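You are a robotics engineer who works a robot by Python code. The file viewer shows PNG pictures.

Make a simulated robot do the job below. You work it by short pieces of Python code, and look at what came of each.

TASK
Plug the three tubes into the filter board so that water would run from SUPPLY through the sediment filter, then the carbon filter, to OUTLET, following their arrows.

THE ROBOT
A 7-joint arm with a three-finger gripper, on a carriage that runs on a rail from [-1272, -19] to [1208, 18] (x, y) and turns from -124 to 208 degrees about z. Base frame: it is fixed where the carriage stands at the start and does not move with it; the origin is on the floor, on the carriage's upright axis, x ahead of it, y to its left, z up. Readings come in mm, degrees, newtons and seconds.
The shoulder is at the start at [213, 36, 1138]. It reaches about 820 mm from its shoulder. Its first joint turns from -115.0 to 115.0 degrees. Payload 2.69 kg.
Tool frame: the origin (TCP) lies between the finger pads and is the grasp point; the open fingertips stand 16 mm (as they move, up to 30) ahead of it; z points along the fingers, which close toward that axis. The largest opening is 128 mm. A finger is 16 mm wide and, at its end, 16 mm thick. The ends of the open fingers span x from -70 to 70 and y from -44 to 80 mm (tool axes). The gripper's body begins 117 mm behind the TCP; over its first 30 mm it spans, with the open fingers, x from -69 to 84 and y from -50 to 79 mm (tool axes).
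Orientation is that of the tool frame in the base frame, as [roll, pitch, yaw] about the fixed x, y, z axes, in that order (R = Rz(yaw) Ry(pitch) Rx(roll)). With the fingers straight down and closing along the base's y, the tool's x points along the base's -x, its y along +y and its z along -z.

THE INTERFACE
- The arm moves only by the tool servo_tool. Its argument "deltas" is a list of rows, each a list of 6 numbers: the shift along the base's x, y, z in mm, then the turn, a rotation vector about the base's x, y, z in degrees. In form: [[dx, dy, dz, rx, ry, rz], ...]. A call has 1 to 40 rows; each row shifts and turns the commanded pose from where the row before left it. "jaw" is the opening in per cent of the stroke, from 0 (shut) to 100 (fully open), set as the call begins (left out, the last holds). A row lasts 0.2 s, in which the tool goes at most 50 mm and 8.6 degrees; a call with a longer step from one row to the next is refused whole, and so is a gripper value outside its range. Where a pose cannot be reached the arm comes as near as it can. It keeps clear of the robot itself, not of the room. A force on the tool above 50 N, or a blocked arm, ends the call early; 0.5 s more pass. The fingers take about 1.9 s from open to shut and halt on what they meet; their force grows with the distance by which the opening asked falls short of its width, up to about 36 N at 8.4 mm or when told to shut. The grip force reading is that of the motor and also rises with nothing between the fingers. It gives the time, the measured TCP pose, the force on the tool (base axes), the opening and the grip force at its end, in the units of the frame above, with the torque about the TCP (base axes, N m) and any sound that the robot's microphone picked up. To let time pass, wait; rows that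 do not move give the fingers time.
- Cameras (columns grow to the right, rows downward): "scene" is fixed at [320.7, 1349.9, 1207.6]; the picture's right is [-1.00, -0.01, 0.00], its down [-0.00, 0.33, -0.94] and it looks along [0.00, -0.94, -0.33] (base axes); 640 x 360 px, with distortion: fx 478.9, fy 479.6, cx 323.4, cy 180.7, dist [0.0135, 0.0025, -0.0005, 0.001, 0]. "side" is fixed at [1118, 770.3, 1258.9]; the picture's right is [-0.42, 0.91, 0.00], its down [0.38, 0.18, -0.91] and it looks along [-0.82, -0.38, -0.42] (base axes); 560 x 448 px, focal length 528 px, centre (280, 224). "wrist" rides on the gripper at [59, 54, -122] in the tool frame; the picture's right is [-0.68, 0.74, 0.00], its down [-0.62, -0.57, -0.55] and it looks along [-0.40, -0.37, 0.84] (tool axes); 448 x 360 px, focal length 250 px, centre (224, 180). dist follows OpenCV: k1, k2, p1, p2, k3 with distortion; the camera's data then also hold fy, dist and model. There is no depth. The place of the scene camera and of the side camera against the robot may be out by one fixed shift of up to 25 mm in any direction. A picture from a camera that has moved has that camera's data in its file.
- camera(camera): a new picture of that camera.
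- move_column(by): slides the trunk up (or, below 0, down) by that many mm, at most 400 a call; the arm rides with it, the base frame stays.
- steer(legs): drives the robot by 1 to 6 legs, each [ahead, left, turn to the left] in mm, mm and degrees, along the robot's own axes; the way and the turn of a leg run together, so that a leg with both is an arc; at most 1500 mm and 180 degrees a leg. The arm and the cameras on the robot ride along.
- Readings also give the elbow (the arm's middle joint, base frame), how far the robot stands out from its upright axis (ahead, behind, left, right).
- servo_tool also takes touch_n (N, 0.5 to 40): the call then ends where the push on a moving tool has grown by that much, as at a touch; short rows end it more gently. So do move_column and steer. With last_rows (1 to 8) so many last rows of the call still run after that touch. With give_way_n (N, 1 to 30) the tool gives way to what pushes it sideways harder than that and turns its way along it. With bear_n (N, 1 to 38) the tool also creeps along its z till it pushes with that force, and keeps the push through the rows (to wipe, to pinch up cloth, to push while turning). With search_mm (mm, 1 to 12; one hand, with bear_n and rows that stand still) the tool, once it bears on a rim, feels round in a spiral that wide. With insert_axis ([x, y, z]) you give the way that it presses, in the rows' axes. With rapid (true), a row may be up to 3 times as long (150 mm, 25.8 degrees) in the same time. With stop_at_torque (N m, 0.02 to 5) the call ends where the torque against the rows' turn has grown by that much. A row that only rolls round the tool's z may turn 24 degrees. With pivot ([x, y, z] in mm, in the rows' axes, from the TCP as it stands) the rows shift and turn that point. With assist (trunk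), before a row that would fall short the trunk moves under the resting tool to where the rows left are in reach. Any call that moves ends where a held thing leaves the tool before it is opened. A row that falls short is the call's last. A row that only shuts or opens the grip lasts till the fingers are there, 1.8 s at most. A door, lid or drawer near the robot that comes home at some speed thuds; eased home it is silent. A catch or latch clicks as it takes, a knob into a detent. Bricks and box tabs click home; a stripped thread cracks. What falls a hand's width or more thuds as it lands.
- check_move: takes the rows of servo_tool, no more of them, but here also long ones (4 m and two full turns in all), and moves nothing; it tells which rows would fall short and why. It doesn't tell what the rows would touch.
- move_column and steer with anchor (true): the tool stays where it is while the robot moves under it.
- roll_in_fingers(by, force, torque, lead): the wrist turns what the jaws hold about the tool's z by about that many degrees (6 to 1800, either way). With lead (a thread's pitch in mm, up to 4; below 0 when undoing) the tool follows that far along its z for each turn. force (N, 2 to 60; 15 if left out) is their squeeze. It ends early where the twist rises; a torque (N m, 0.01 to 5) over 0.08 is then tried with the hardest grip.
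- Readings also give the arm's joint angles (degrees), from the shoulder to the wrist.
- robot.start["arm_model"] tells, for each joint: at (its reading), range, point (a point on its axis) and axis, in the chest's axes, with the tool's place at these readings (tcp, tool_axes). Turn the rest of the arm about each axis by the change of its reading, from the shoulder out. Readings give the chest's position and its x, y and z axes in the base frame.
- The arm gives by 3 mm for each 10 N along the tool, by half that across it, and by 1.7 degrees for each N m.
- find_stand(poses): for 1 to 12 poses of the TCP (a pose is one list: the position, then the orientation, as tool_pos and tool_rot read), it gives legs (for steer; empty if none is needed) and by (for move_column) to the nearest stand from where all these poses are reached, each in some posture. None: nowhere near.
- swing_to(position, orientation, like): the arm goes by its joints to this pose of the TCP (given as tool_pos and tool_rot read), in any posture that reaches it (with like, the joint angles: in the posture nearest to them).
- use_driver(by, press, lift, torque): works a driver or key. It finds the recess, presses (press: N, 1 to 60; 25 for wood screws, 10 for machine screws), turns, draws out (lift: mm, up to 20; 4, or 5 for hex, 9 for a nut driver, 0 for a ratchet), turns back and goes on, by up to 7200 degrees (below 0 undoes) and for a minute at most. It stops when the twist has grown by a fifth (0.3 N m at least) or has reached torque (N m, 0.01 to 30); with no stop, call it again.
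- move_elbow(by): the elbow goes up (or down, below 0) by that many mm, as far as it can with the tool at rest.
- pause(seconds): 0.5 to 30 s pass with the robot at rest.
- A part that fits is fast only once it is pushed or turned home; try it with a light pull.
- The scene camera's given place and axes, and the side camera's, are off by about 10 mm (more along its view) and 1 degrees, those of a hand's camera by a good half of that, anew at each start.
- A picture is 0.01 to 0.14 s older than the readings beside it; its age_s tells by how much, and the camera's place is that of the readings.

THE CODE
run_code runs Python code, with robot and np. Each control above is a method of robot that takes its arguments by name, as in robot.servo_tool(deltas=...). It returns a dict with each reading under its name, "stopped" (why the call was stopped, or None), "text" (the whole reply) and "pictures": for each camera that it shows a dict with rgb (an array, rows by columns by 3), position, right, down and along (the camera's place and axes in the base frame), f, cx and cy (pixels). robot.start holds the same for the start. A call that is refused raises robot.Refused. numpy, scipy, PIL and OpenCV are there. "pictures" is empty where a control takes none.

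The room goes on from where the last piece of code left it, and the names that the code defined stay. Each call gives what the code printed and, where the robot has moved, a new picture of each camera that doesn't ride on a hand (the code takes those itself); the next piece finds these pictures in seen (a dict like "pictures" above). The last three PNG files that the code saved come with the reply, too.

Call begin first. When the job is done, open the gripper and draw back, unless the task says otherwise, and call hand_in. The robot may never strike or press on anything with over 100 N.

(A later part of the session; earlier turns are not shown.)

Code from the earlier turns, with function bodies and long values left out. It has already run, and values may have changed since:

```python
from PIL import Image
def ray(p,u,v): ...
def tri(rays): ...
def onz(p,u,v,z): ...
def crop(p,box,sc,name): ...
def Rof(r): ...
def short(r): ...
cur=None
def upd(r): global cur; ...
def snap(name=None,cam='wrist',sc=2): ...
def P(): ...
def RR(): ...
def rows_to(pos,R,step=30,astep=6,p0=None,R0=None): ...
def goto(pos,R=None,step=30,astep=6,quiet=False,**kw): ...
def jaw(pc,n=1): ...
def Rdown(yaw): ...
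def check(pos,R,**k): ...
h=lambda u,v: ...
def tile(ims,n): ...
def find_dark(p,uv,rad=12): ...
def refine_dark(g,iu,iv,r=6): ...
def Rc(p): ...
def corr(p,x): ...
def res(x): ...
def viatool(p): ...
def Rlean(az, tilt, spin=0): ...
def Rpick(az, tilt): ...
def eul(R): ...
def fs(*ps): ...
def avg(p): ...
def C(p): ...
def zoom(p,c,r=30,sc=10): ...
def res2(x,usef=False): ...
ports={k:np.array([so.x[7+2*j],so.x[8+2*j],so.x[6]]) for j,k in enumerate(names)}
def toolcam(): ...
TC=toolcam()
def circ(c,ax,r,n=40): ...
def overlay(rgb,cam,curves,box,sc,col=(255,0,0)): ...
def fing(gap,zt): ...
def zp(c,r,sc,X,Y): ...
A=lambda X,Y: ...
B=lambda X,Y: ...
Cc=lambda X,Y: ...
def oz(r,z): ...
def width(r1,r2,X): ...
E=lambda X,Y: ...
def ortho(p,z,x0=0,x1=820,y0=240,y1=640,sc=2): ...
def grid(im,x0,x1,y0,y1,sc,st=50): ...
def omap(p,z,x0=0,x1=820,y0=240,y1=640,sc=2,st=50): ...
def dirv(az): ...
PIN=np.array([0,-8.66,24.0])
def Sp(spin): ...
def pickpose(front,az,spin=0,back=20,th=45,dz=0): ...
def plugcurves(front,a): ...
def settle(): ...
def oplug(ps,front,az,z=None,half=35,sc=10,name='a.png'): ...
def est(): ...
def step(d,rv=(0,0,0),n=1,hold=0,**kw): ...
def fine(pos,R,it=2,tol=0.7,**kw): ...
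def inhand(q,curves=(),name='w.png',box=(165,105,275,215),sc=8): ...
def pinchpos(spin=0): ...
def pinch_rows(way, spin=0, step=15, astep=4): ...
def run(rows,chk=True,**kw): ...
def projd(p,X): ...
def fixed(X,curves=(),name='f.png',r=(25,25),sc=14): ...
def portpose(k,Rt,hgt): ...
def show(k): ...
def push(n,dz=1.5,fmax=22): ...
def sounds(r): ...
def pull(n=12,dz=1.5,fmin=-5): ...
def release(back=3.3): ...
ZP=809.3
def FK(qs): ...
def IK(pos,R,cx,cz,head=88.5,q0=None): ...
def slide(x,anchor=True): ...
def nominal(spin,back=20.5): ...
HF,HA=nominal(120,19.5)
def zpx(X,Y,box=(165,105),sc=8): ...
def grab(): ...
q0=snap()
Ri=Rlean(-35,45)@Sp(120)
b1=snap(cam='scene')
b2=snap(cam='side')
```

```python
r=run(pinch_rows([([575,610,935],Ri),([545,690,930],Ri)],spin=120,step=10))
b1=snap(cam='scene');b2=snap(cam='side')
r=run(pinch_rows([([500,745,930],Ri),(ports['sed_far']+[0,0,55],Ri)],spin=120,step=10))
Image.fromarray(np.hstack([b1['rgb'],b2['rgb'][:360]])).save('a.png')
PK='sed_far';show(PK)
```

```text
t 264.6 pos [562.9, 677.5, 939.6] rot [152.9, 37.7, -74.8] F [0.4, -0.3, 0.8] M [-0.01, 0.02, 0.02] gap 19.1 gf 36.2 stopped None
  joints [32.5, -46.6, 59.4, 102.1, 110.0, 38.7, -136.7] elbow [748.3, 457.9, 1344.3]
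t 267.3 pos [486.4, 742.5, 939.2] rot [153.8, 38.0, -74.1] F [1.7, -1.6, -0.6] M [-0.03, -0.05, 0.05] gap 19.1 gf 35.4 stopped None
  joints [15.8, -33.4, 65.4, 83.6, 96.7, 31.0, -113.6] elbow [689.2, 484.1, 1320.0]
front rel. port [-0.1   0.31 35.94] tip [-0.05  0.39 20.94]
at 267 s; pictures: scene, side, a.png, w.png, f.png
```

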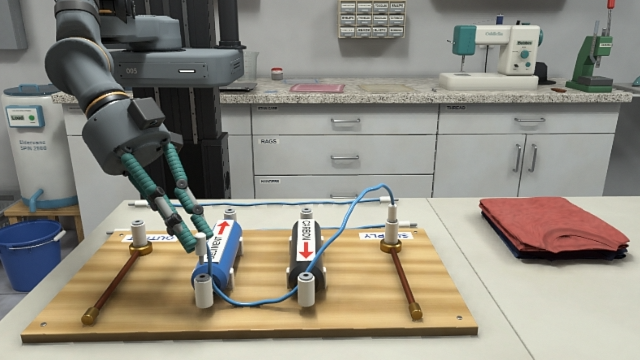

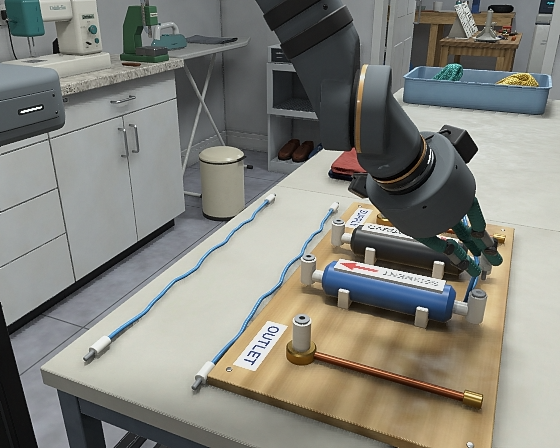

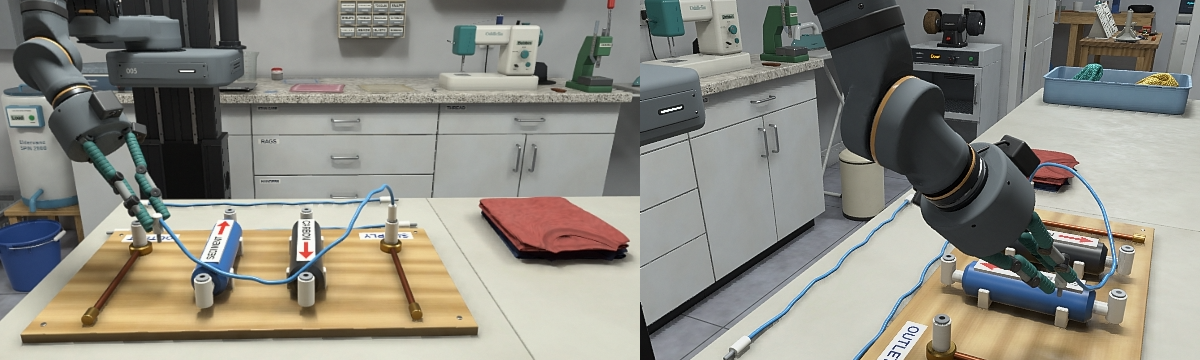

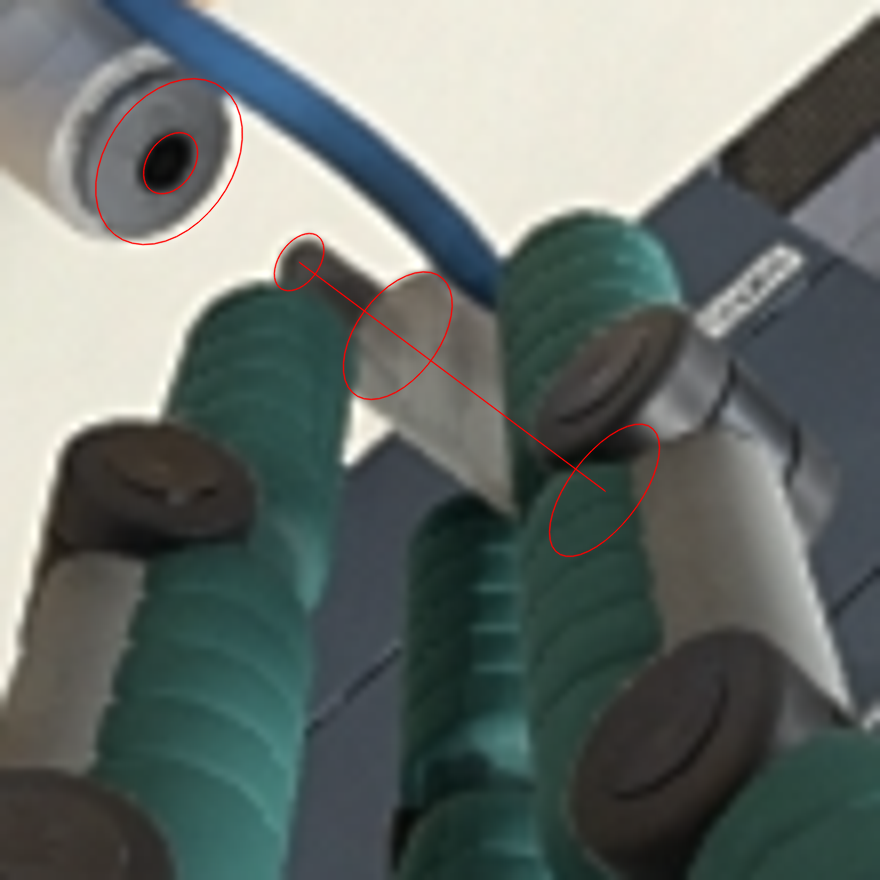

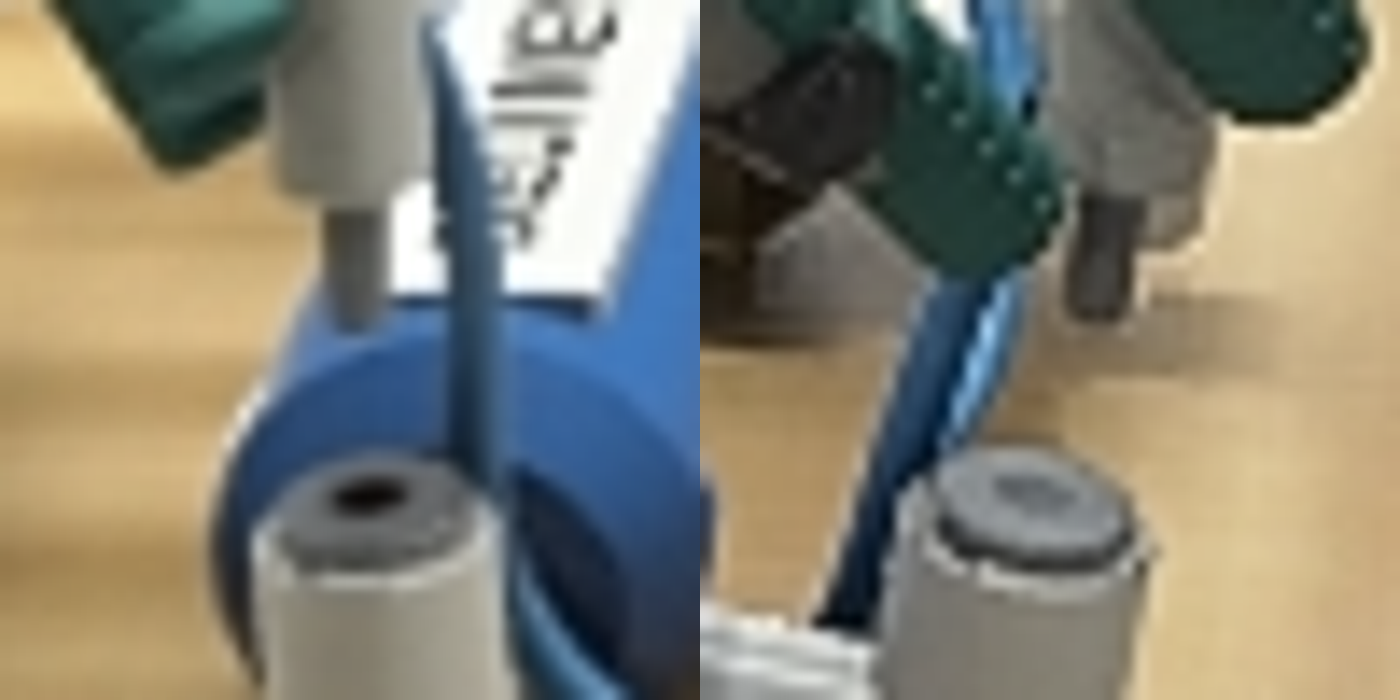

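```python
def show(k):
    pe,Re,q=est()
    pc=[circ(ports[k],[0,0,1],3.5),circ(ports[k],[0,0,1],9.5)]
    inhand(q,plugcurves(HF,HA)+[(c-pe)@Re for c in pc])
    fixed(ports[k]+[0,0,15],[np.array([ports[k]+[0,0,z] for z in (-45,70)]),circ(ports[k]+[0,0,15],[0,0,1],7)],r=(28,28),sc=13)
    print('front rel. port',pe+Re@HF-ports[k],'tip',pe+Re@(HF+15*HA)-ports[k],'F',cur['contact_force'])
q=fine(portpose(PK,Ri,6),Ri,it=1)
show(PK)
```

```text
fine err [-0.72 -0.16 -0.73] [-0.23 -0.29  0.3 ] F [0.5, 0.3, -0.3] None
front rel. port [-0.63 -0.38 20.12] tip [-0.56 -0.44  5.12] F [0.5, 0.3, -0.3]
at 268 s; pictures: scene, side, w.png, f.png
```

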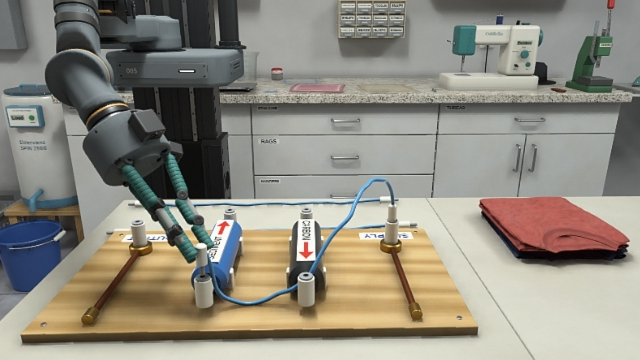

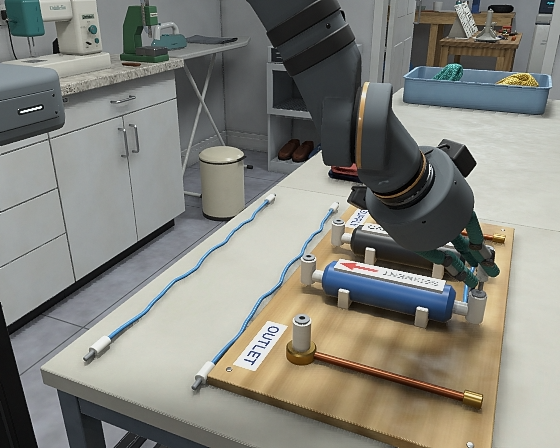

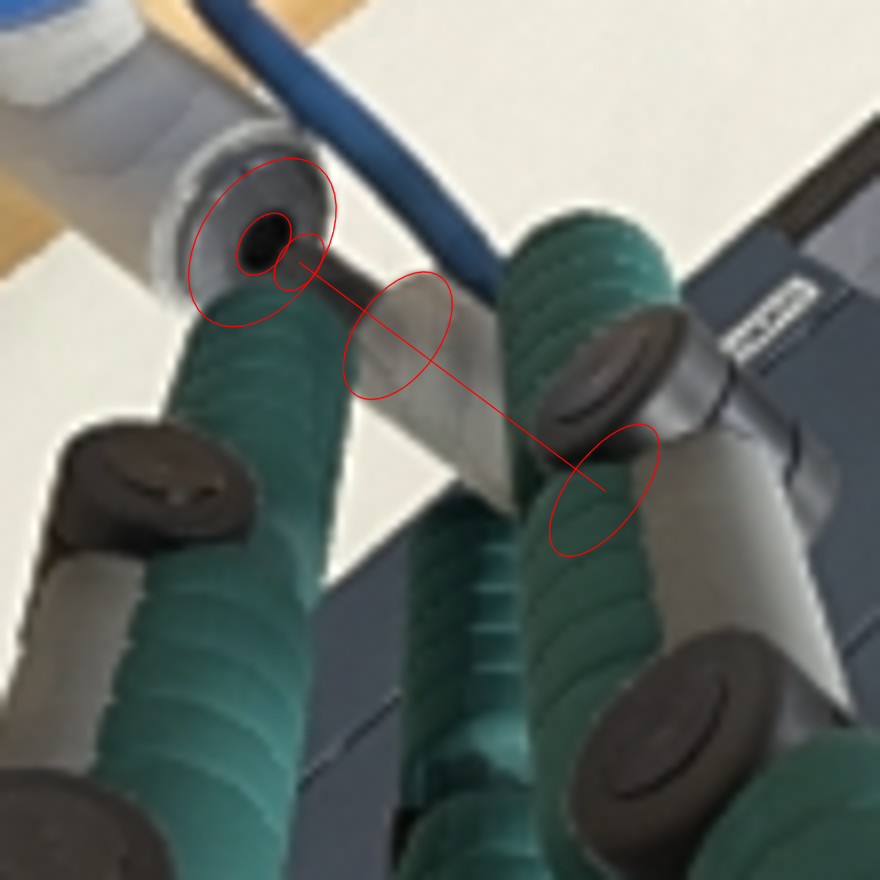

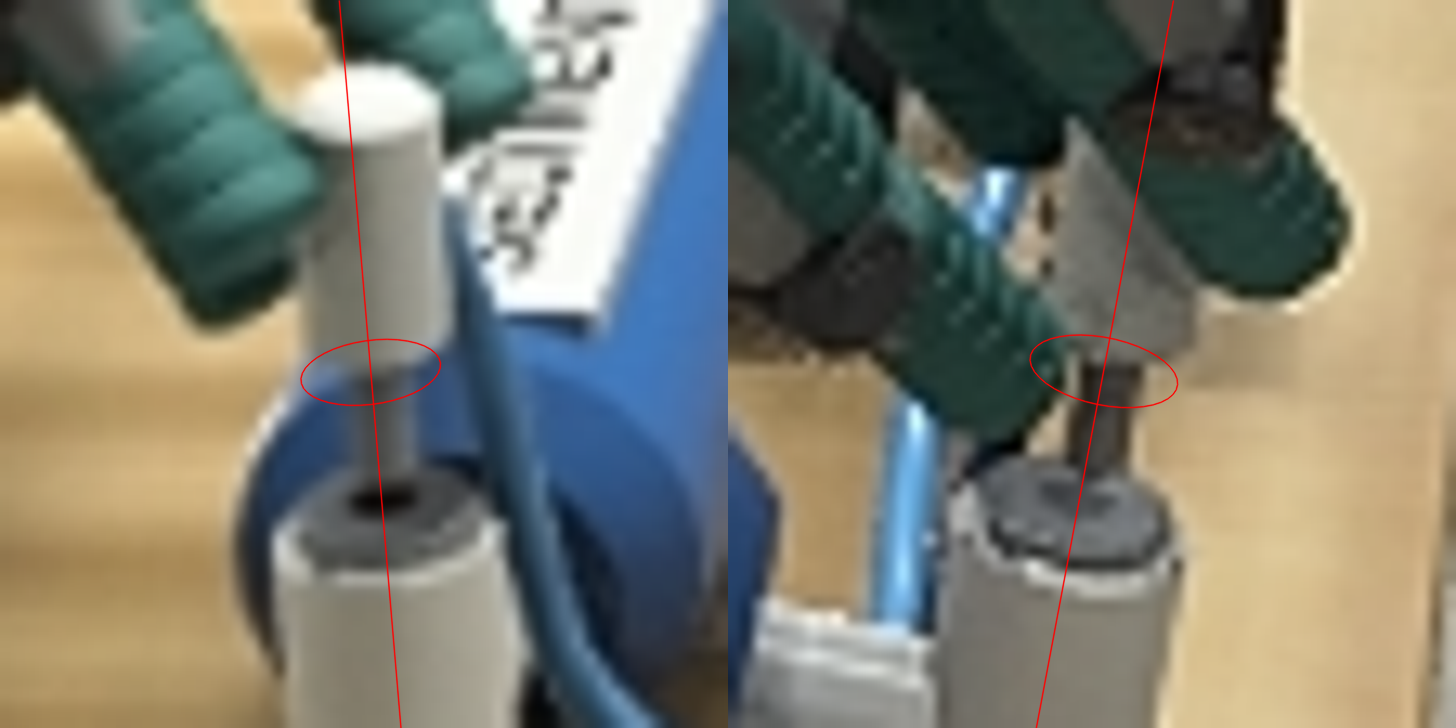

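```python
step([0.6,-0.8,-2],n=2,hold=2)
r=step([0,0,-9],n=9,touch_n=4);short(r)
r=push(5,fmax=8)
show(PK)
```

```text
t 271.3 pos [486.4, 741.9, 913.6] rot [153.4, 37.7, -73.9] F [-0.4, 0.0, 2.9] M [0.04, 0.07, -0.02] gap 19.1 gf 35.7 stopped None
0 front [ 0.72 -0.97 10.06] F [1.0, -0.7, 4.71] M [0.06, 0.07, 0.01] gap 19.1 [] None
1 front [ 0.63 -1.67  9.19] F [0.07, -0.48, 2.61] M [0.01, -0.01, -0.04] gap 19.1 [] None
2 front [ 1.01 -1.25  6.83] F [1.29, -0.27, 3.68] M [0.02, 0.02, -0.01] gap 19.1 [] None
3 front [ 1.16 -1.84  7.05] F [1.3, -0.7, 5.32] M [0.04, 0.08, -0.04] gap 19.1 [] None
4 front [ 0.89 -1.26  6.17] F [1.31, -1.18, 6.69] M [0.05, 0.13, 0.01] gap 19.1 [] None
front rel. port [ 0.89 -1.26  6.17] tip [ 0.79 -1.19 -8.83] F [0.5, -1.5, 7.4]
at 276 s; pictures: scene, side, w.png, f.png
```

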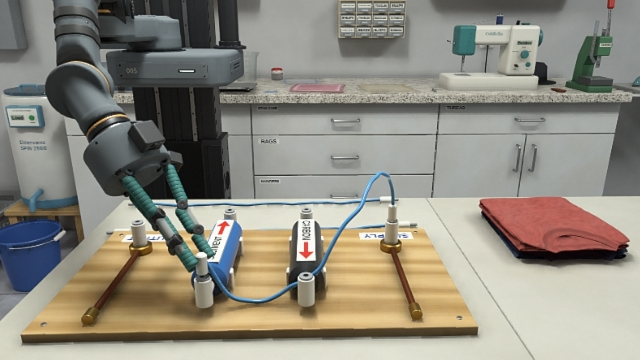

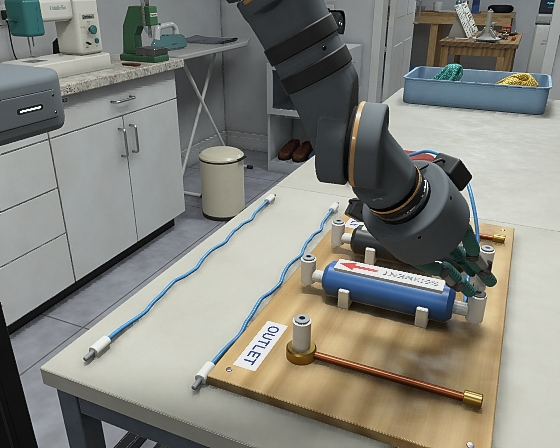

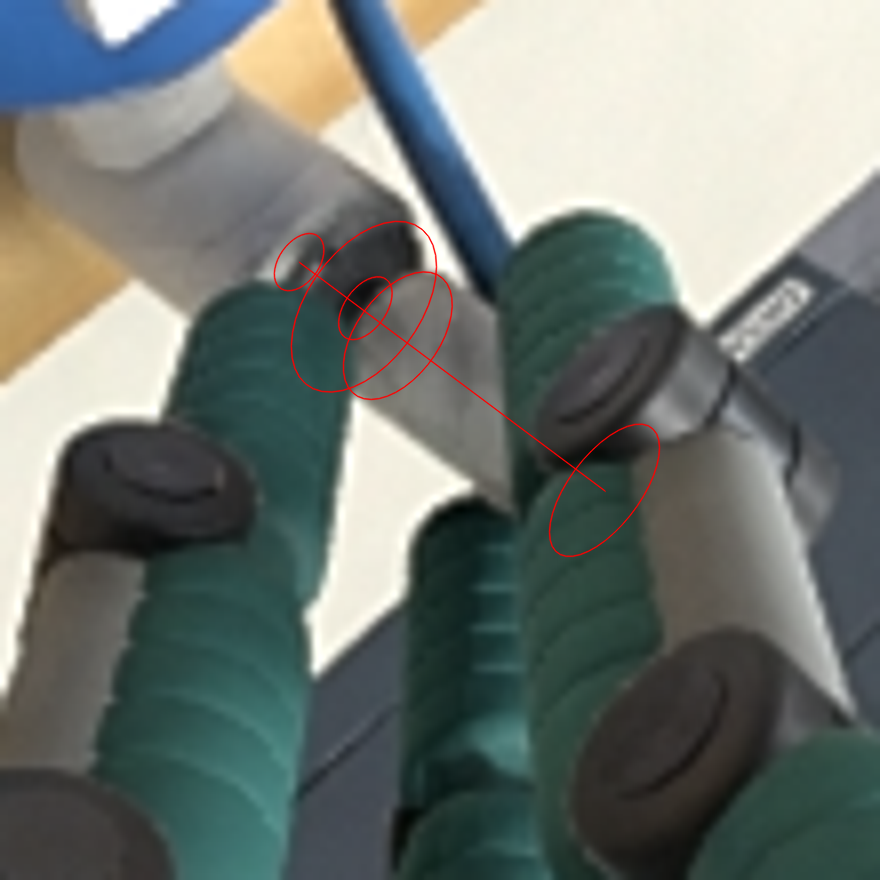

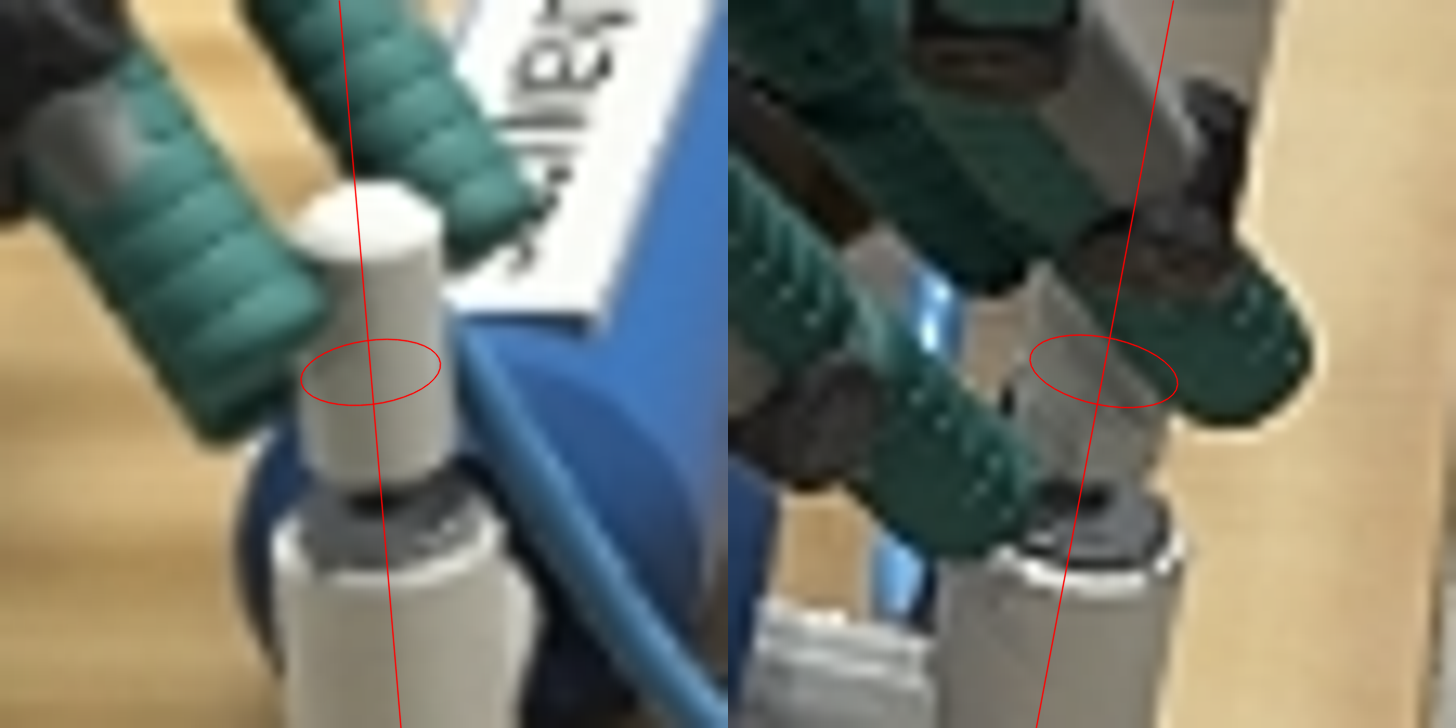

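```python
r=push(8,fmax=20)
if any('snap' in x for x in sounds(r)):
    r=push(3,fmax=14)
    r=pull(10)
show(PK)
```

```text
0 front [ 0.89 -1.22  5.88] F [0.86, -1.26, 7.84] M [0.05, 0.16, 0.0] gap 19.1 [] None
1 front [ 0.38 -0.93  5.71] F [1.07, -1.7, 9.37] M [0.08, 0.14, 0.01] gap 19.1 [] None
2 front [ 0.71 -1.35  5.17] F [1.25, -1.95, 10.96] M [0.1, 0.17, 0.03] gap 19.1 [] None
3 front [ 0.22 -2.44  4.28] F [1.55, -2.52, 12.08] M [0.04, 0.2, 0.01] gap 19.1 [] None
4 front [ 1.3  -1.22  1.41] F [1.91, -1.75, 9.76] M [0.06, 0.15, 0.06] gap 19.1 ['heard: snap'] None
0 front [ 0.52 -1.27  0.03] F [1.55, -1.92, 10.17] M [0.07, 0.16, 0.0] gap 19.1 [] None
1 front [ 0.53 -1.27  0.03] F [2.29, -3.04, 12.98] M [0.06, 0.16, 0.03] gap 19.1 [] None
2 front [ 0.8  -1.63 -0.11] F [2.71, -2.96, 16.0] M [0.1, 0.28, 0.07] gap 19.1 [] None
up 0 front [ 0.75 -1.54 -0.1 ] F [1.77, -2.39, 14.51] gap 19.1 [] None
up 1 front [ 0.72 -1.26  0.34] F [0.95, -2.13, 11.28] gap 19.1 [] None
up 2 front [ 0.7  -1.26  0.32] F [1.47, -1.73, 9.23] gap 19.1 [] None
up 3 front [ 0.33 -0.88  0.33] F [0.76, -1.19, 6.77] gap 19.1 [] None
up 4 front [ 0.09 -1.63 -0.46] F [0.02, 0.72, 3.39] gap 19.1 [] None
up 5 front [ 0.15 -1.65 -0.43] F [-0.13, 1.78, 2.19] gap 19.1 [] None
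up 6 front [-0.36 -0.9   0.39] F [-0.71, 2.74, -0.85] gap 19.1 [] None
up 7 front [-0.31 -0.96  0.4 ] F [-0.6, 3.3, -2.19] gap 19.1 [] None
up 8 front [-0.32 -1.57  0.01] F [-1.18, 3.97, -3.89] gap 19.1 [] None
up 9 front [ 1.17 -0.87  0.89] F [-1.13, 4.35, -7.4] gap 19.1 [] None
front rel. port [ 1.17 -0.87  0.89] tip [  1.27  -0.9  -14.11] F [-1.5, 4.2, -6.6]
at 292 s; pictures: scene, side, w.png, f.png
```

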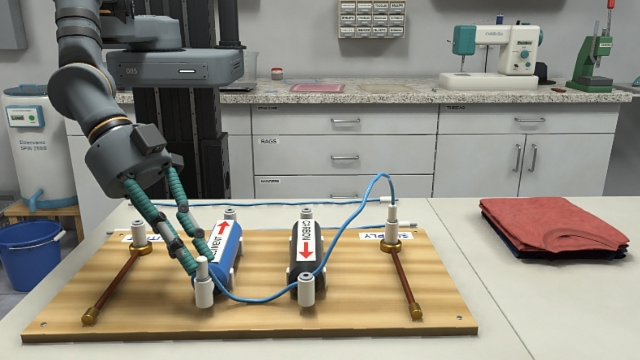

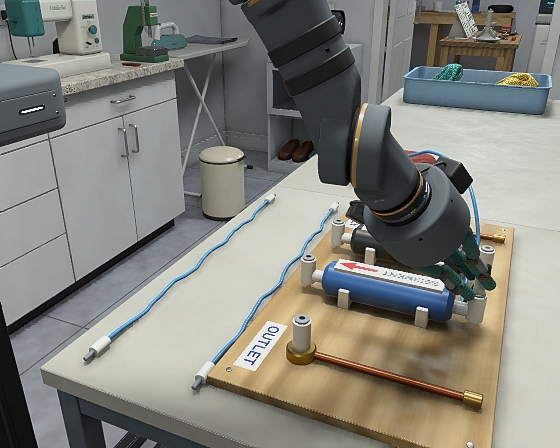

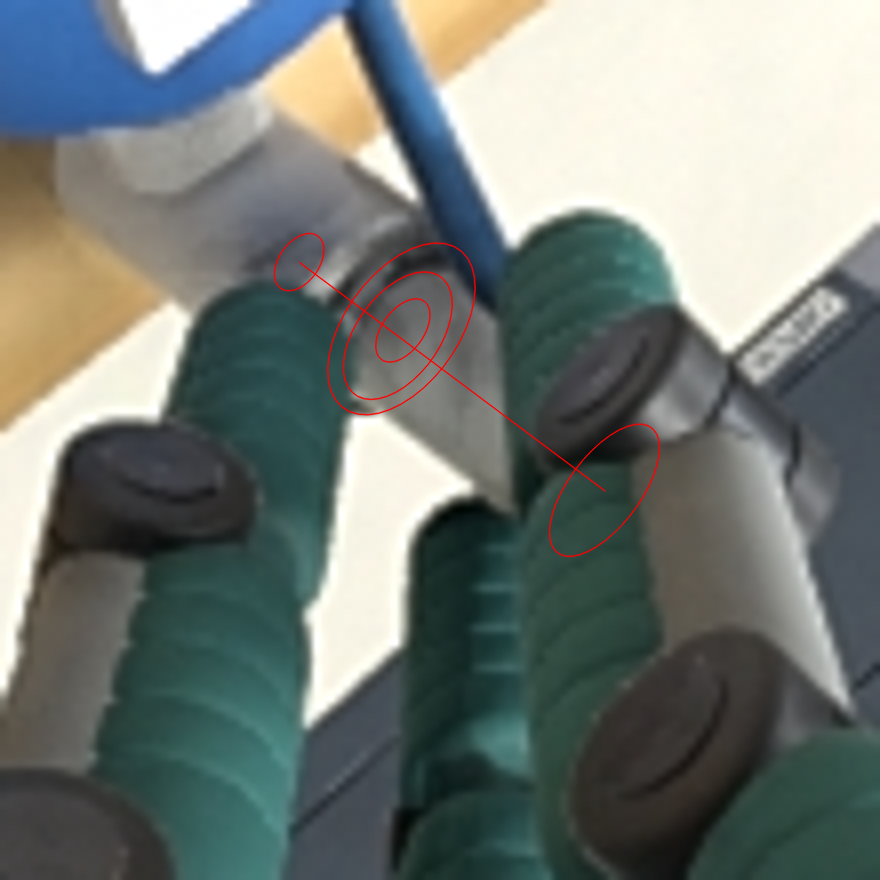

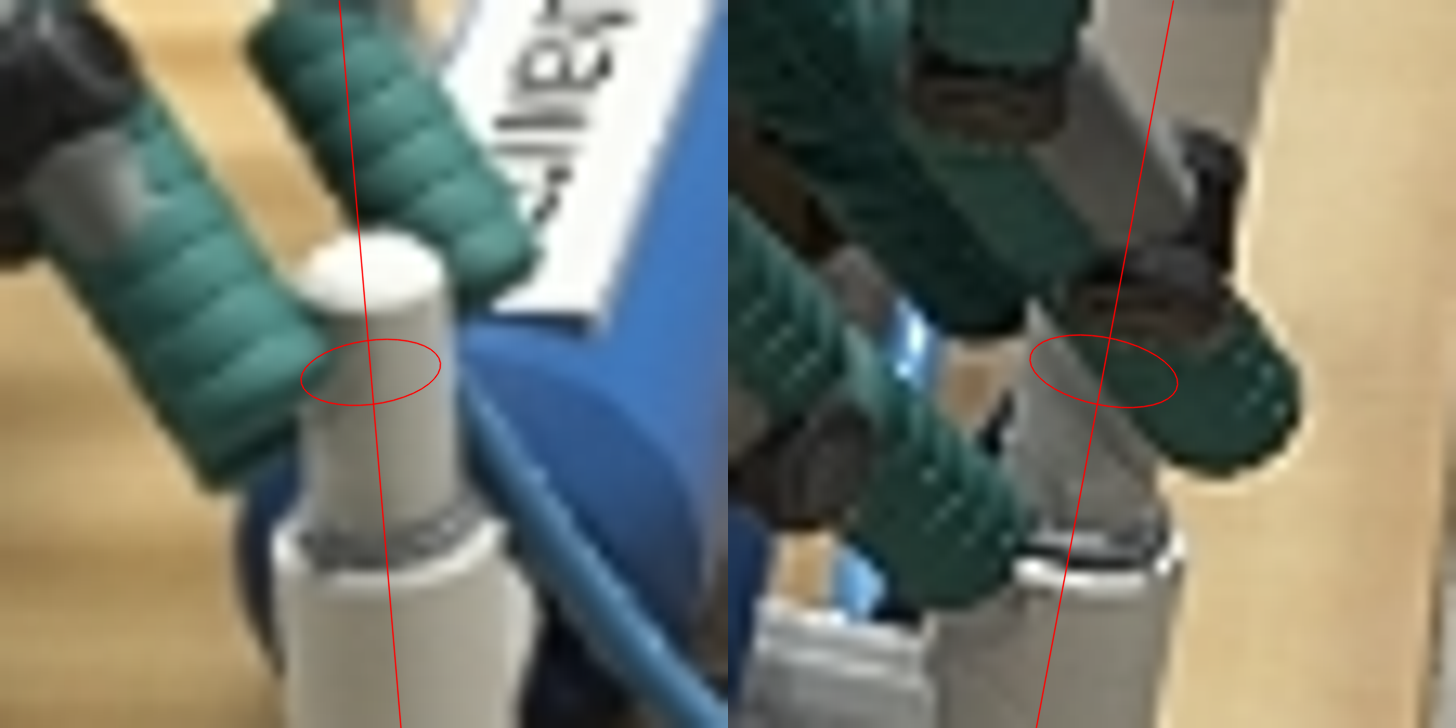

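```python
release(4.5)
step([0,0,60],n=3)
r=run(pinch_rows([([560,660,1040],Rdown(-60))],step=25,astep=5));settle();q=snap('w')
```

```text
t 292.9 pos [487.7, 742.9, 903.1] rot [153.4, 37.7, -74.0] F [2.8, 0.1, 1.6] M [0.04, -0.05, 0.01] gap 19.1 gf 35.7 stopped None
t 293.7 pos [486.7, 740.4, 903.3] rot [153.4, 37.7, -74.0] F [0.5, 0.6, 0.1] M [-0.06, 0.01, -0.01] gap 30.5 gf 0.1 stopped None
t 296.1 pos [514.9, 721.3, 938.9] rot [153.6, 37.7, -73.9] F [-0.1, 0.5, 0.9] M [0.03, -0.01, -0.01] gap 30.9 gf 0.1 stopped None
t 299.6 pos [553.8, 653.9, 1063.6] rot [179.6, 0.0, -60.3] F [0.7, 1.1, 0.4] M [0.03, -0.01, -0.01] gap 30.9 gf 0.0 stopped None
  joints [-11.9, -7.0, 44.3, 71.0, -21.0, 76.3, -33.8] elbow [622.3, 441.5, 1415.5]
at 300 s; pictures: scene, side, w.png
```

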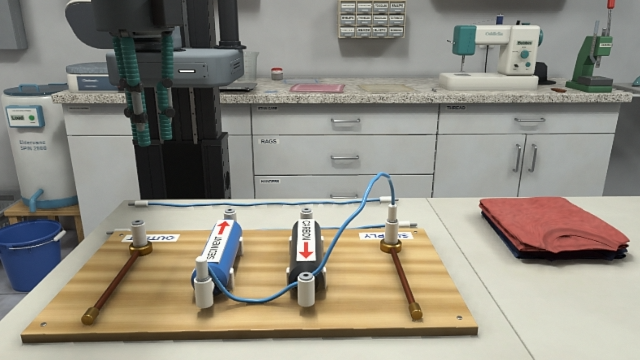

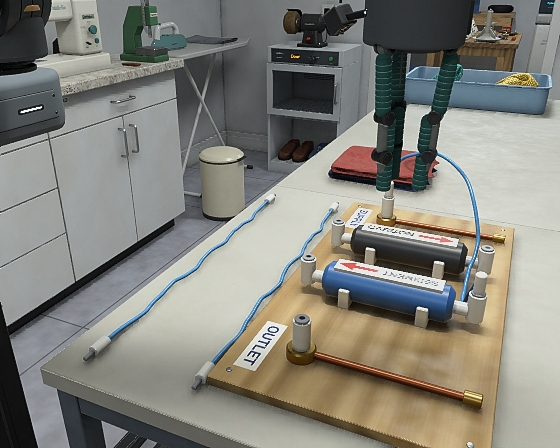

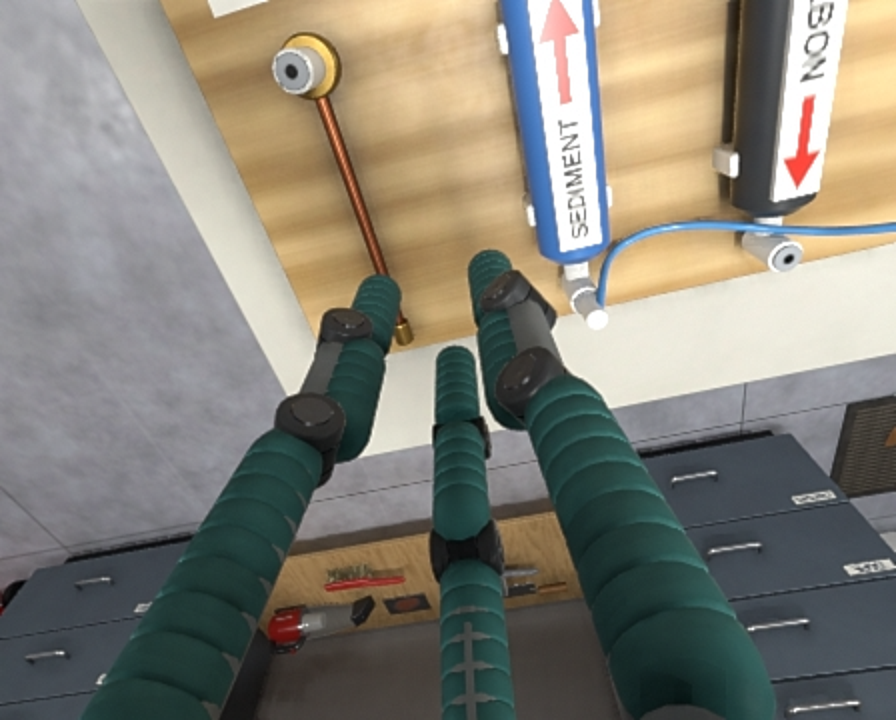

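```python
jaw(60)
goto([720,400,1000],Rdown(-90),quiet=True)
goto([740,350,895],Rdown(-90));settle();a1=snap('w')
oplug([a1],[723,320],1)
cz=cur['chest position'][2]
pp,Rp=pickpose([723,320],1,120,back=20)
for cx in (720,800,880):
    print(cx,IK(pp,Rp,cx,cz)[0],IK(ports['outlet']+[0,0,40],Rlean(-55,45)@Sp(120),cx,cz)[0])
```

```text
t 301.0 pos [553.3, 653.8, 1063.5] rot [179.6, 0.1, -60.1] F [0.2, 0.1, 0.6] M [0.03, 0.03, 0.02] gap 76.8 gf 0.4 stopped None
t 305.6 pos [739.2, 352.2, 894.8] rot [-180.0, -0.1, -90.2] F [-0.1, -0.3, 0.5] M [0.02, -0.01, 0.03] gap 76.8 gf 0.1 stopped None
  !! off by 2.3 0.2 None
720 [ -2.33 -67.76  72.37 126.58 -43.1   32.72  36.81] [  39.6   -63.72   54.91  138.39  151.     68.14 -172.  ]
800 [-19.95 -51.28  71.62 119.1  -36.98  40.85  26.17] [ 23.57 -59.91  54.93 138.66  18.77 -68.8   48.86]
880 [-33.21 -38.57  72.26 106.62 -34.55  53.71  15.24] [ 14.73 -62.54  54.77 131.41  26.28 -59.7   47.57]
at 306 s; pictures: scene, side, w.png, a.png
```

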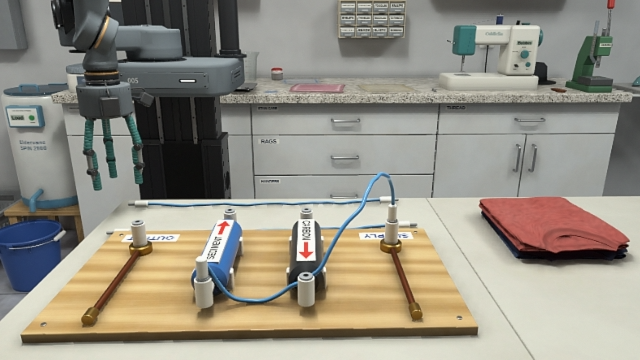

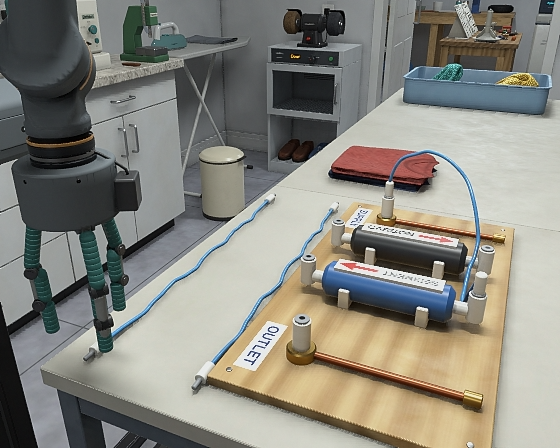

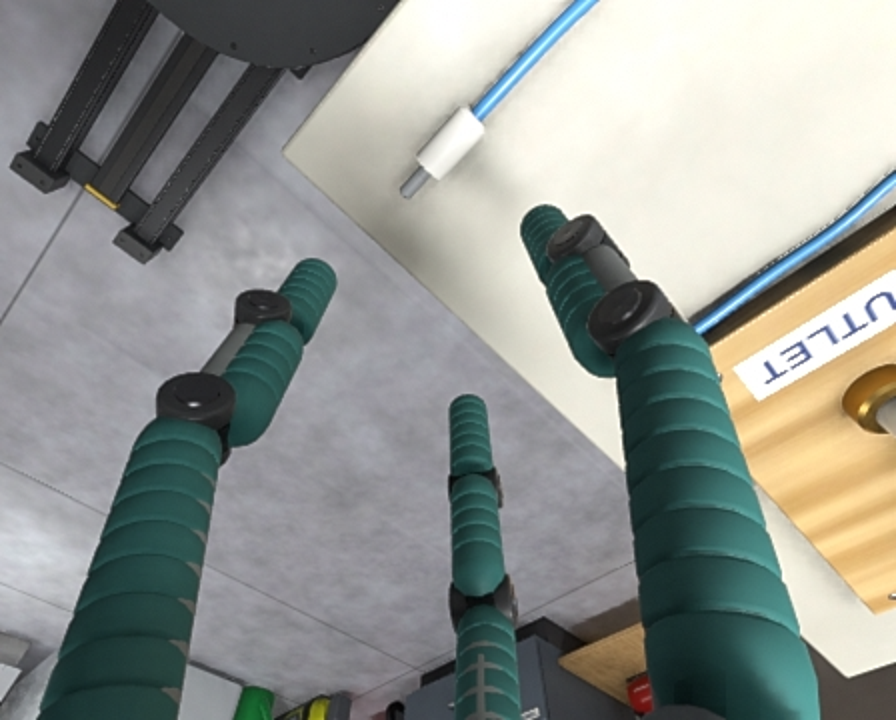

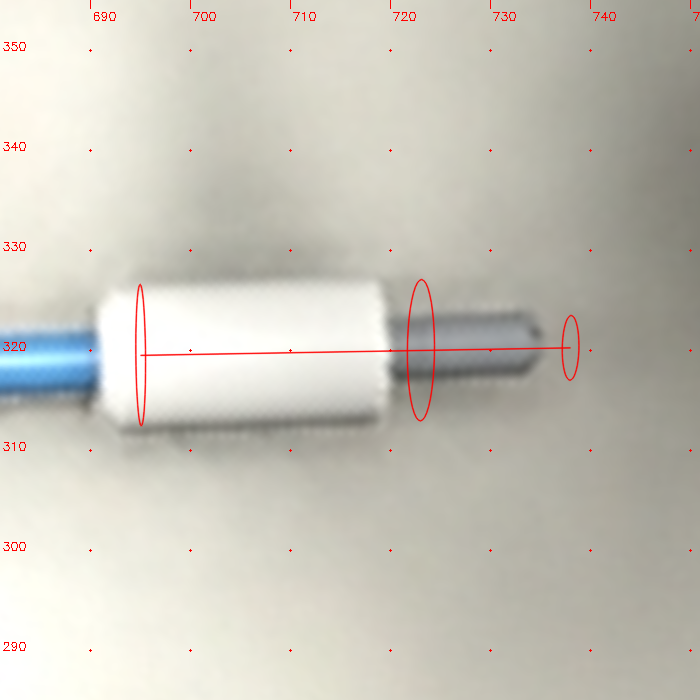

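```python
q_ref=np.array([15.8,-33.4,65.4,83.6,96.7,31.0,-113.6])
for az in (0,-15,-30):
    for cx in (600,720,780):
        print(az,cx,IK(ports['outlet']+[0,0,40],Rlean(az,45)@Sp(120),cx,cz,q0=q_ref)[0])
goto([740,380,960],quiet=True);jaw(21)
slide(780)
F0=[720,320.2];AZ=1.7
pp,Rp=pickpose(F0,AZ,120,back=20.3)
c=pp+Rp@Sp(120).T@PIN
r=run(pinch_rows([(c+[0,0,90],Rp),(c+[0,0,30],Rp)],spin=120,step=25,astep=5))
q=fine(pp+[0,0,13],Rp,it=3)
oplug([q],F0,AZ)
```

```text
0 600 [  14.45   10.53   61.89   96.08   30.14   67.5  -145.01]
0 720 [  -0.75   14.79   58.71  107.29   46.78   58.65 -148.03]
0 780 [  -7.71   15.19   58.08  109.85   54.94   56.1  -148.79]
-15 600 [   3.41   29.04   58.58  107.81   43.88   59.28 -149.17]
-15 720 [ -18.49   41.62   56.88  115.24   58.41   54.64 -153.78]
-15 780 [ -27.58   44.1    56.56  116.82   66.35   53.32 -154.83]
-30 600 [ -12.95   53.34   57.2   113.71   54.98   55.47 -152.63]
-30 720 [  29.51  -33.27   54.77  131.37  111.91   56.63 -172.  ]
-30 780 [  23.75  -37.69   54.76  131.96  121.3    58.1  -172.  ]
  !! off by 2.6 0.0 None
t 308.4 pos [741.7, 377.6, 961.0] rot [-180.0, -0.2, -90.1] F [-0.2, 0.0, -0.7] M [-0.01, 0.01, 0.02] gap 26.3 gf 0.4 stopped None
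t 310.7 pos [740.2, 378.0, 962.0] rot [-180.0, -0.2, -90.1] F [-0.1, 0.1, 0.1] M [0.0, 0.04, -0.02] gap 26.3 gf 0.0 stopped None
[774.0, 12.7, 88.6] [40.9, -79.5, 23.8, 141.8, -4.1, 16.8, 33.0]
t 314.9 pos [689.6, 318.7, 862.0] rot [-153.5, -37.9, -37.5] F [-0.3, -0.7, -0.3] M [0.0, -0.01, 0.01] gap 26.3 gf 0.1 stopped None
  joints [-1.2, -73.6, 66.3, 116.4, -31.9, 49.6, 18.0] elbow [514.4, 308.0, 1293.8]
fine err [-1.07  0.46  0.98] [0.36 0.06 0.04] F [0.5, 0.8, -0.2] None
at 317 s; pictures: scene, side, a.png
```

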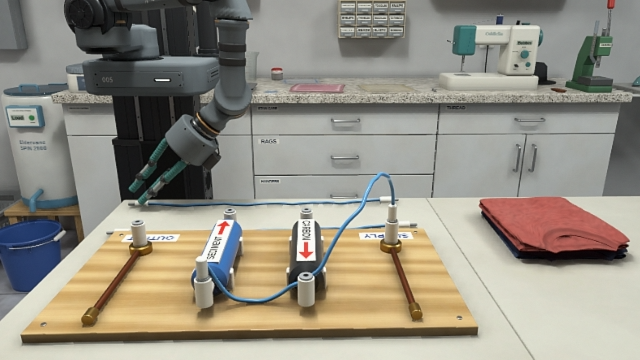

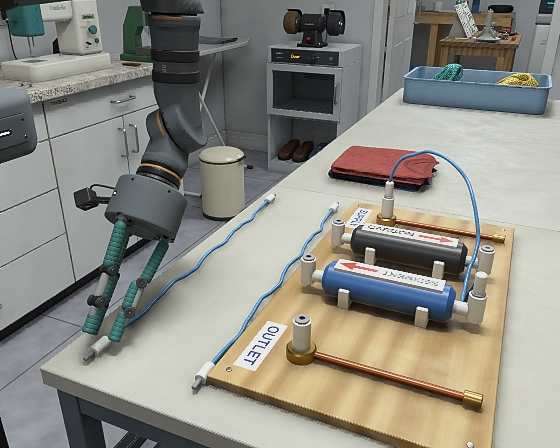

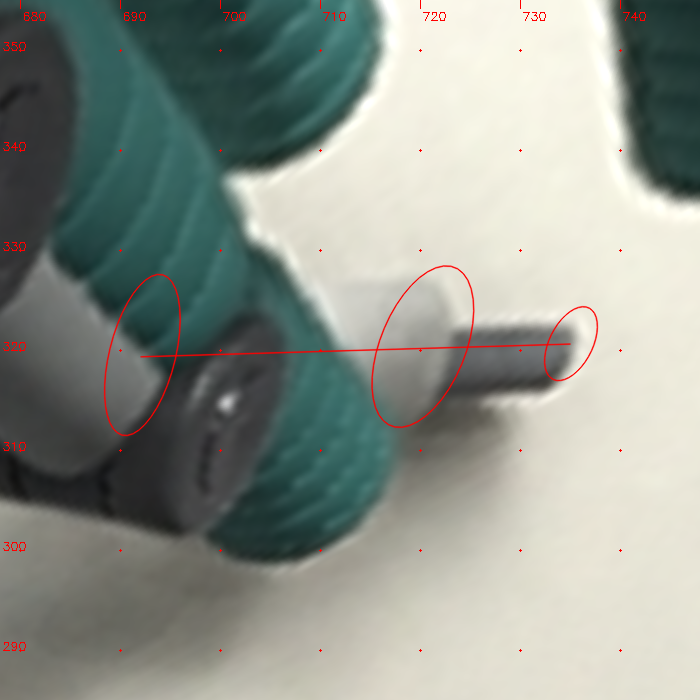

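```python
step([-0.5,-1.3,-3],n=2,hold=1)
r=step([0,0,-15],n=15,touch_n=3);short(r)
step([0,0,2],hold=2)
pe,Re,q=est();print(pe,pe-pp)
Image.fromarray(np.hstack([overlay(x['rgb'],TC,plugcurves(HF,HA),(165,105,275,215),8) for x in (q,q0)])).save('w.png')
QREF120=q0
```

```text
t 321.0 pos [687.2, 318.0, 834.4] rot [-153.0, -37.6, -37.6] F [0.3, 0.0, 0.4] M [0.01, -0.01, -0.01] gap 26.3 gf 0.2 stopped stopped in row 13: the force on the tool changed by as much as was asked; the commanded pose now lies on the row's line, as far along as the tool got
[686.77 319.29 836.1 ] [-2.1   0.02  3.71]
at 322 s; pictures: scene, side, w.png
```

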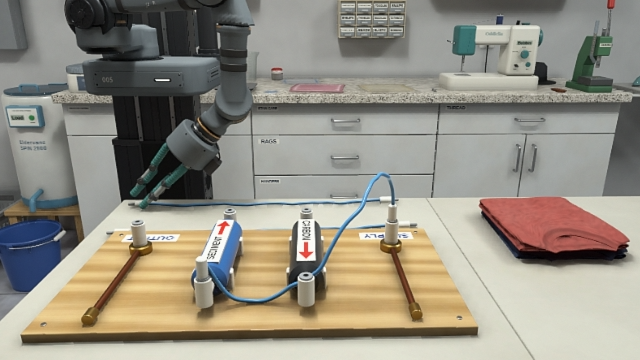

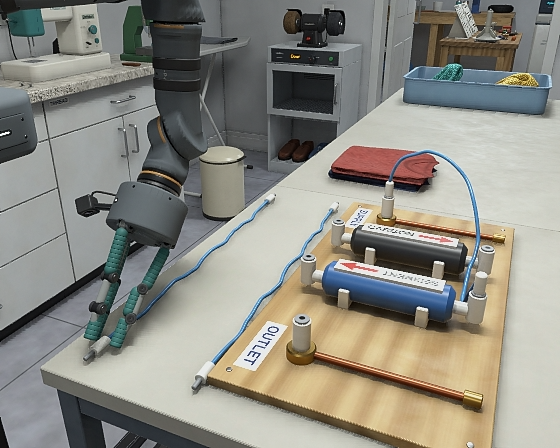

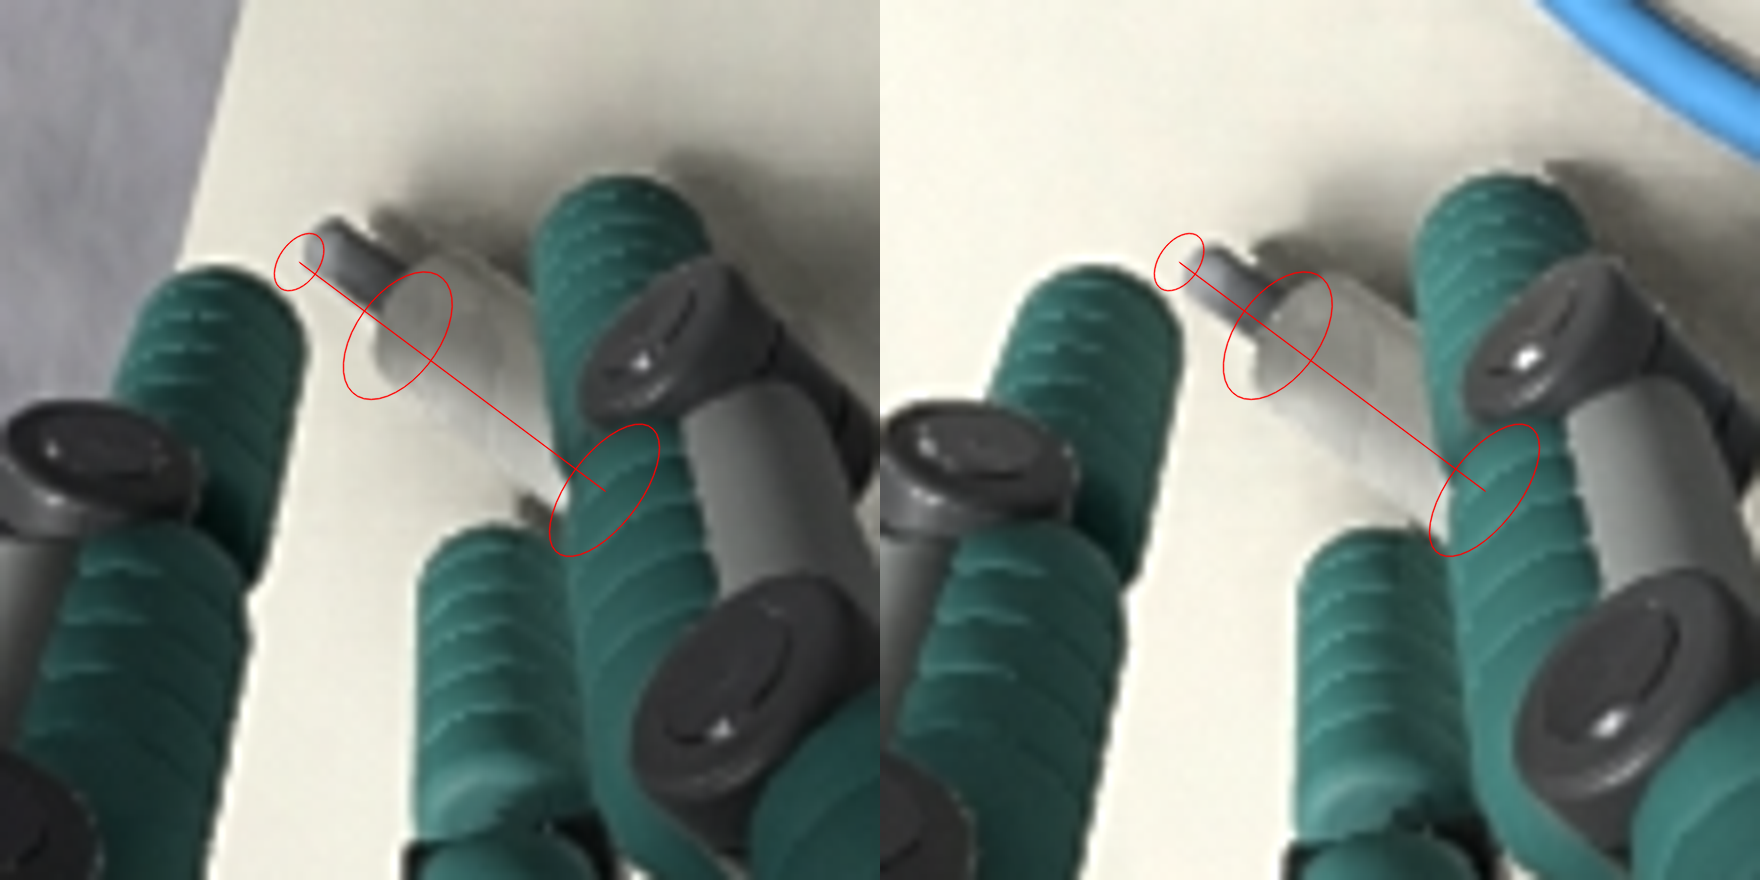

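```python
d=onz(C(q),*zpx(324,237),ZP)-onz(C(q),*zpx(324,265),ZP)-0.6*dirv(AZ);print(d)
step([d[0],d[1],0],n=2,hold=2);qa=snap()
grab();step([0,0,0],n=3)
r=step([0,0,15],n=5,hold=2);short(r);q=snap()
Image.fromarray(np.hstack([overlay(x['rgb'],TC,plugcurves(HF,HA),(165,105,275,215),8) for x in (qa,q)])).save('w.png')
```

```text
[ 0.49 -2.62  0.  ]
t 323.4 pos [687.1, 318.0, 836.3] rot [-153.0, -37.5, -37.8] F [-0.4, -0.2, -0.6] M [-0.03, 0.0, 0.0] gap 22.5 gf 0.1 stopped None
t 326.0 pos [688.6, 315.4, 832.1] rot [-153.0, -37.6, -37.6] F [-0.3, -0.4, 1.5] M [0.01, 0.01, -0.01] gap 22.5 gf 0.1 stopped stopped in row 11: the force on the tool changed by as much as was asked; the commanded pose now lies on the row's line, as far along as the tool got
t 326.9 pos [688.4, 315.1, 832.0] rot [-153.0, -37.7, -38.0] F [1.5, 0.0, 3.3] M [0.02, -0.08, 0.01] gap 22.5 gf 0.1 stopped None
t 328.3 pos [686.6, 315.9, 831.9] rot [-153.0, -37.6, -37.8] F [0.1, 0.3, 1.7] M [-0.04, -0.05, -0.02] gap 19.4 gf 11.0 stopped None
t 329.3 pos [685.6, 317.0, 832.1] rot [-153.0, -37.6, -37.8] F [0.3, -0.4, 0.0] M [0.02, -0.02, 0.03] gap 19.0 gf 35.4 stopped None
t 331.5 pos [686.7, 315.6, 847.3] rot [-153.0, -37.6, -37.8] F [1.0, -0.8, -0.3] M [-0.02, -0.01, 0.01] gap 19.0 gf 36.0 stopped None
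at 332 s; pictures: scene, side, w.png
```

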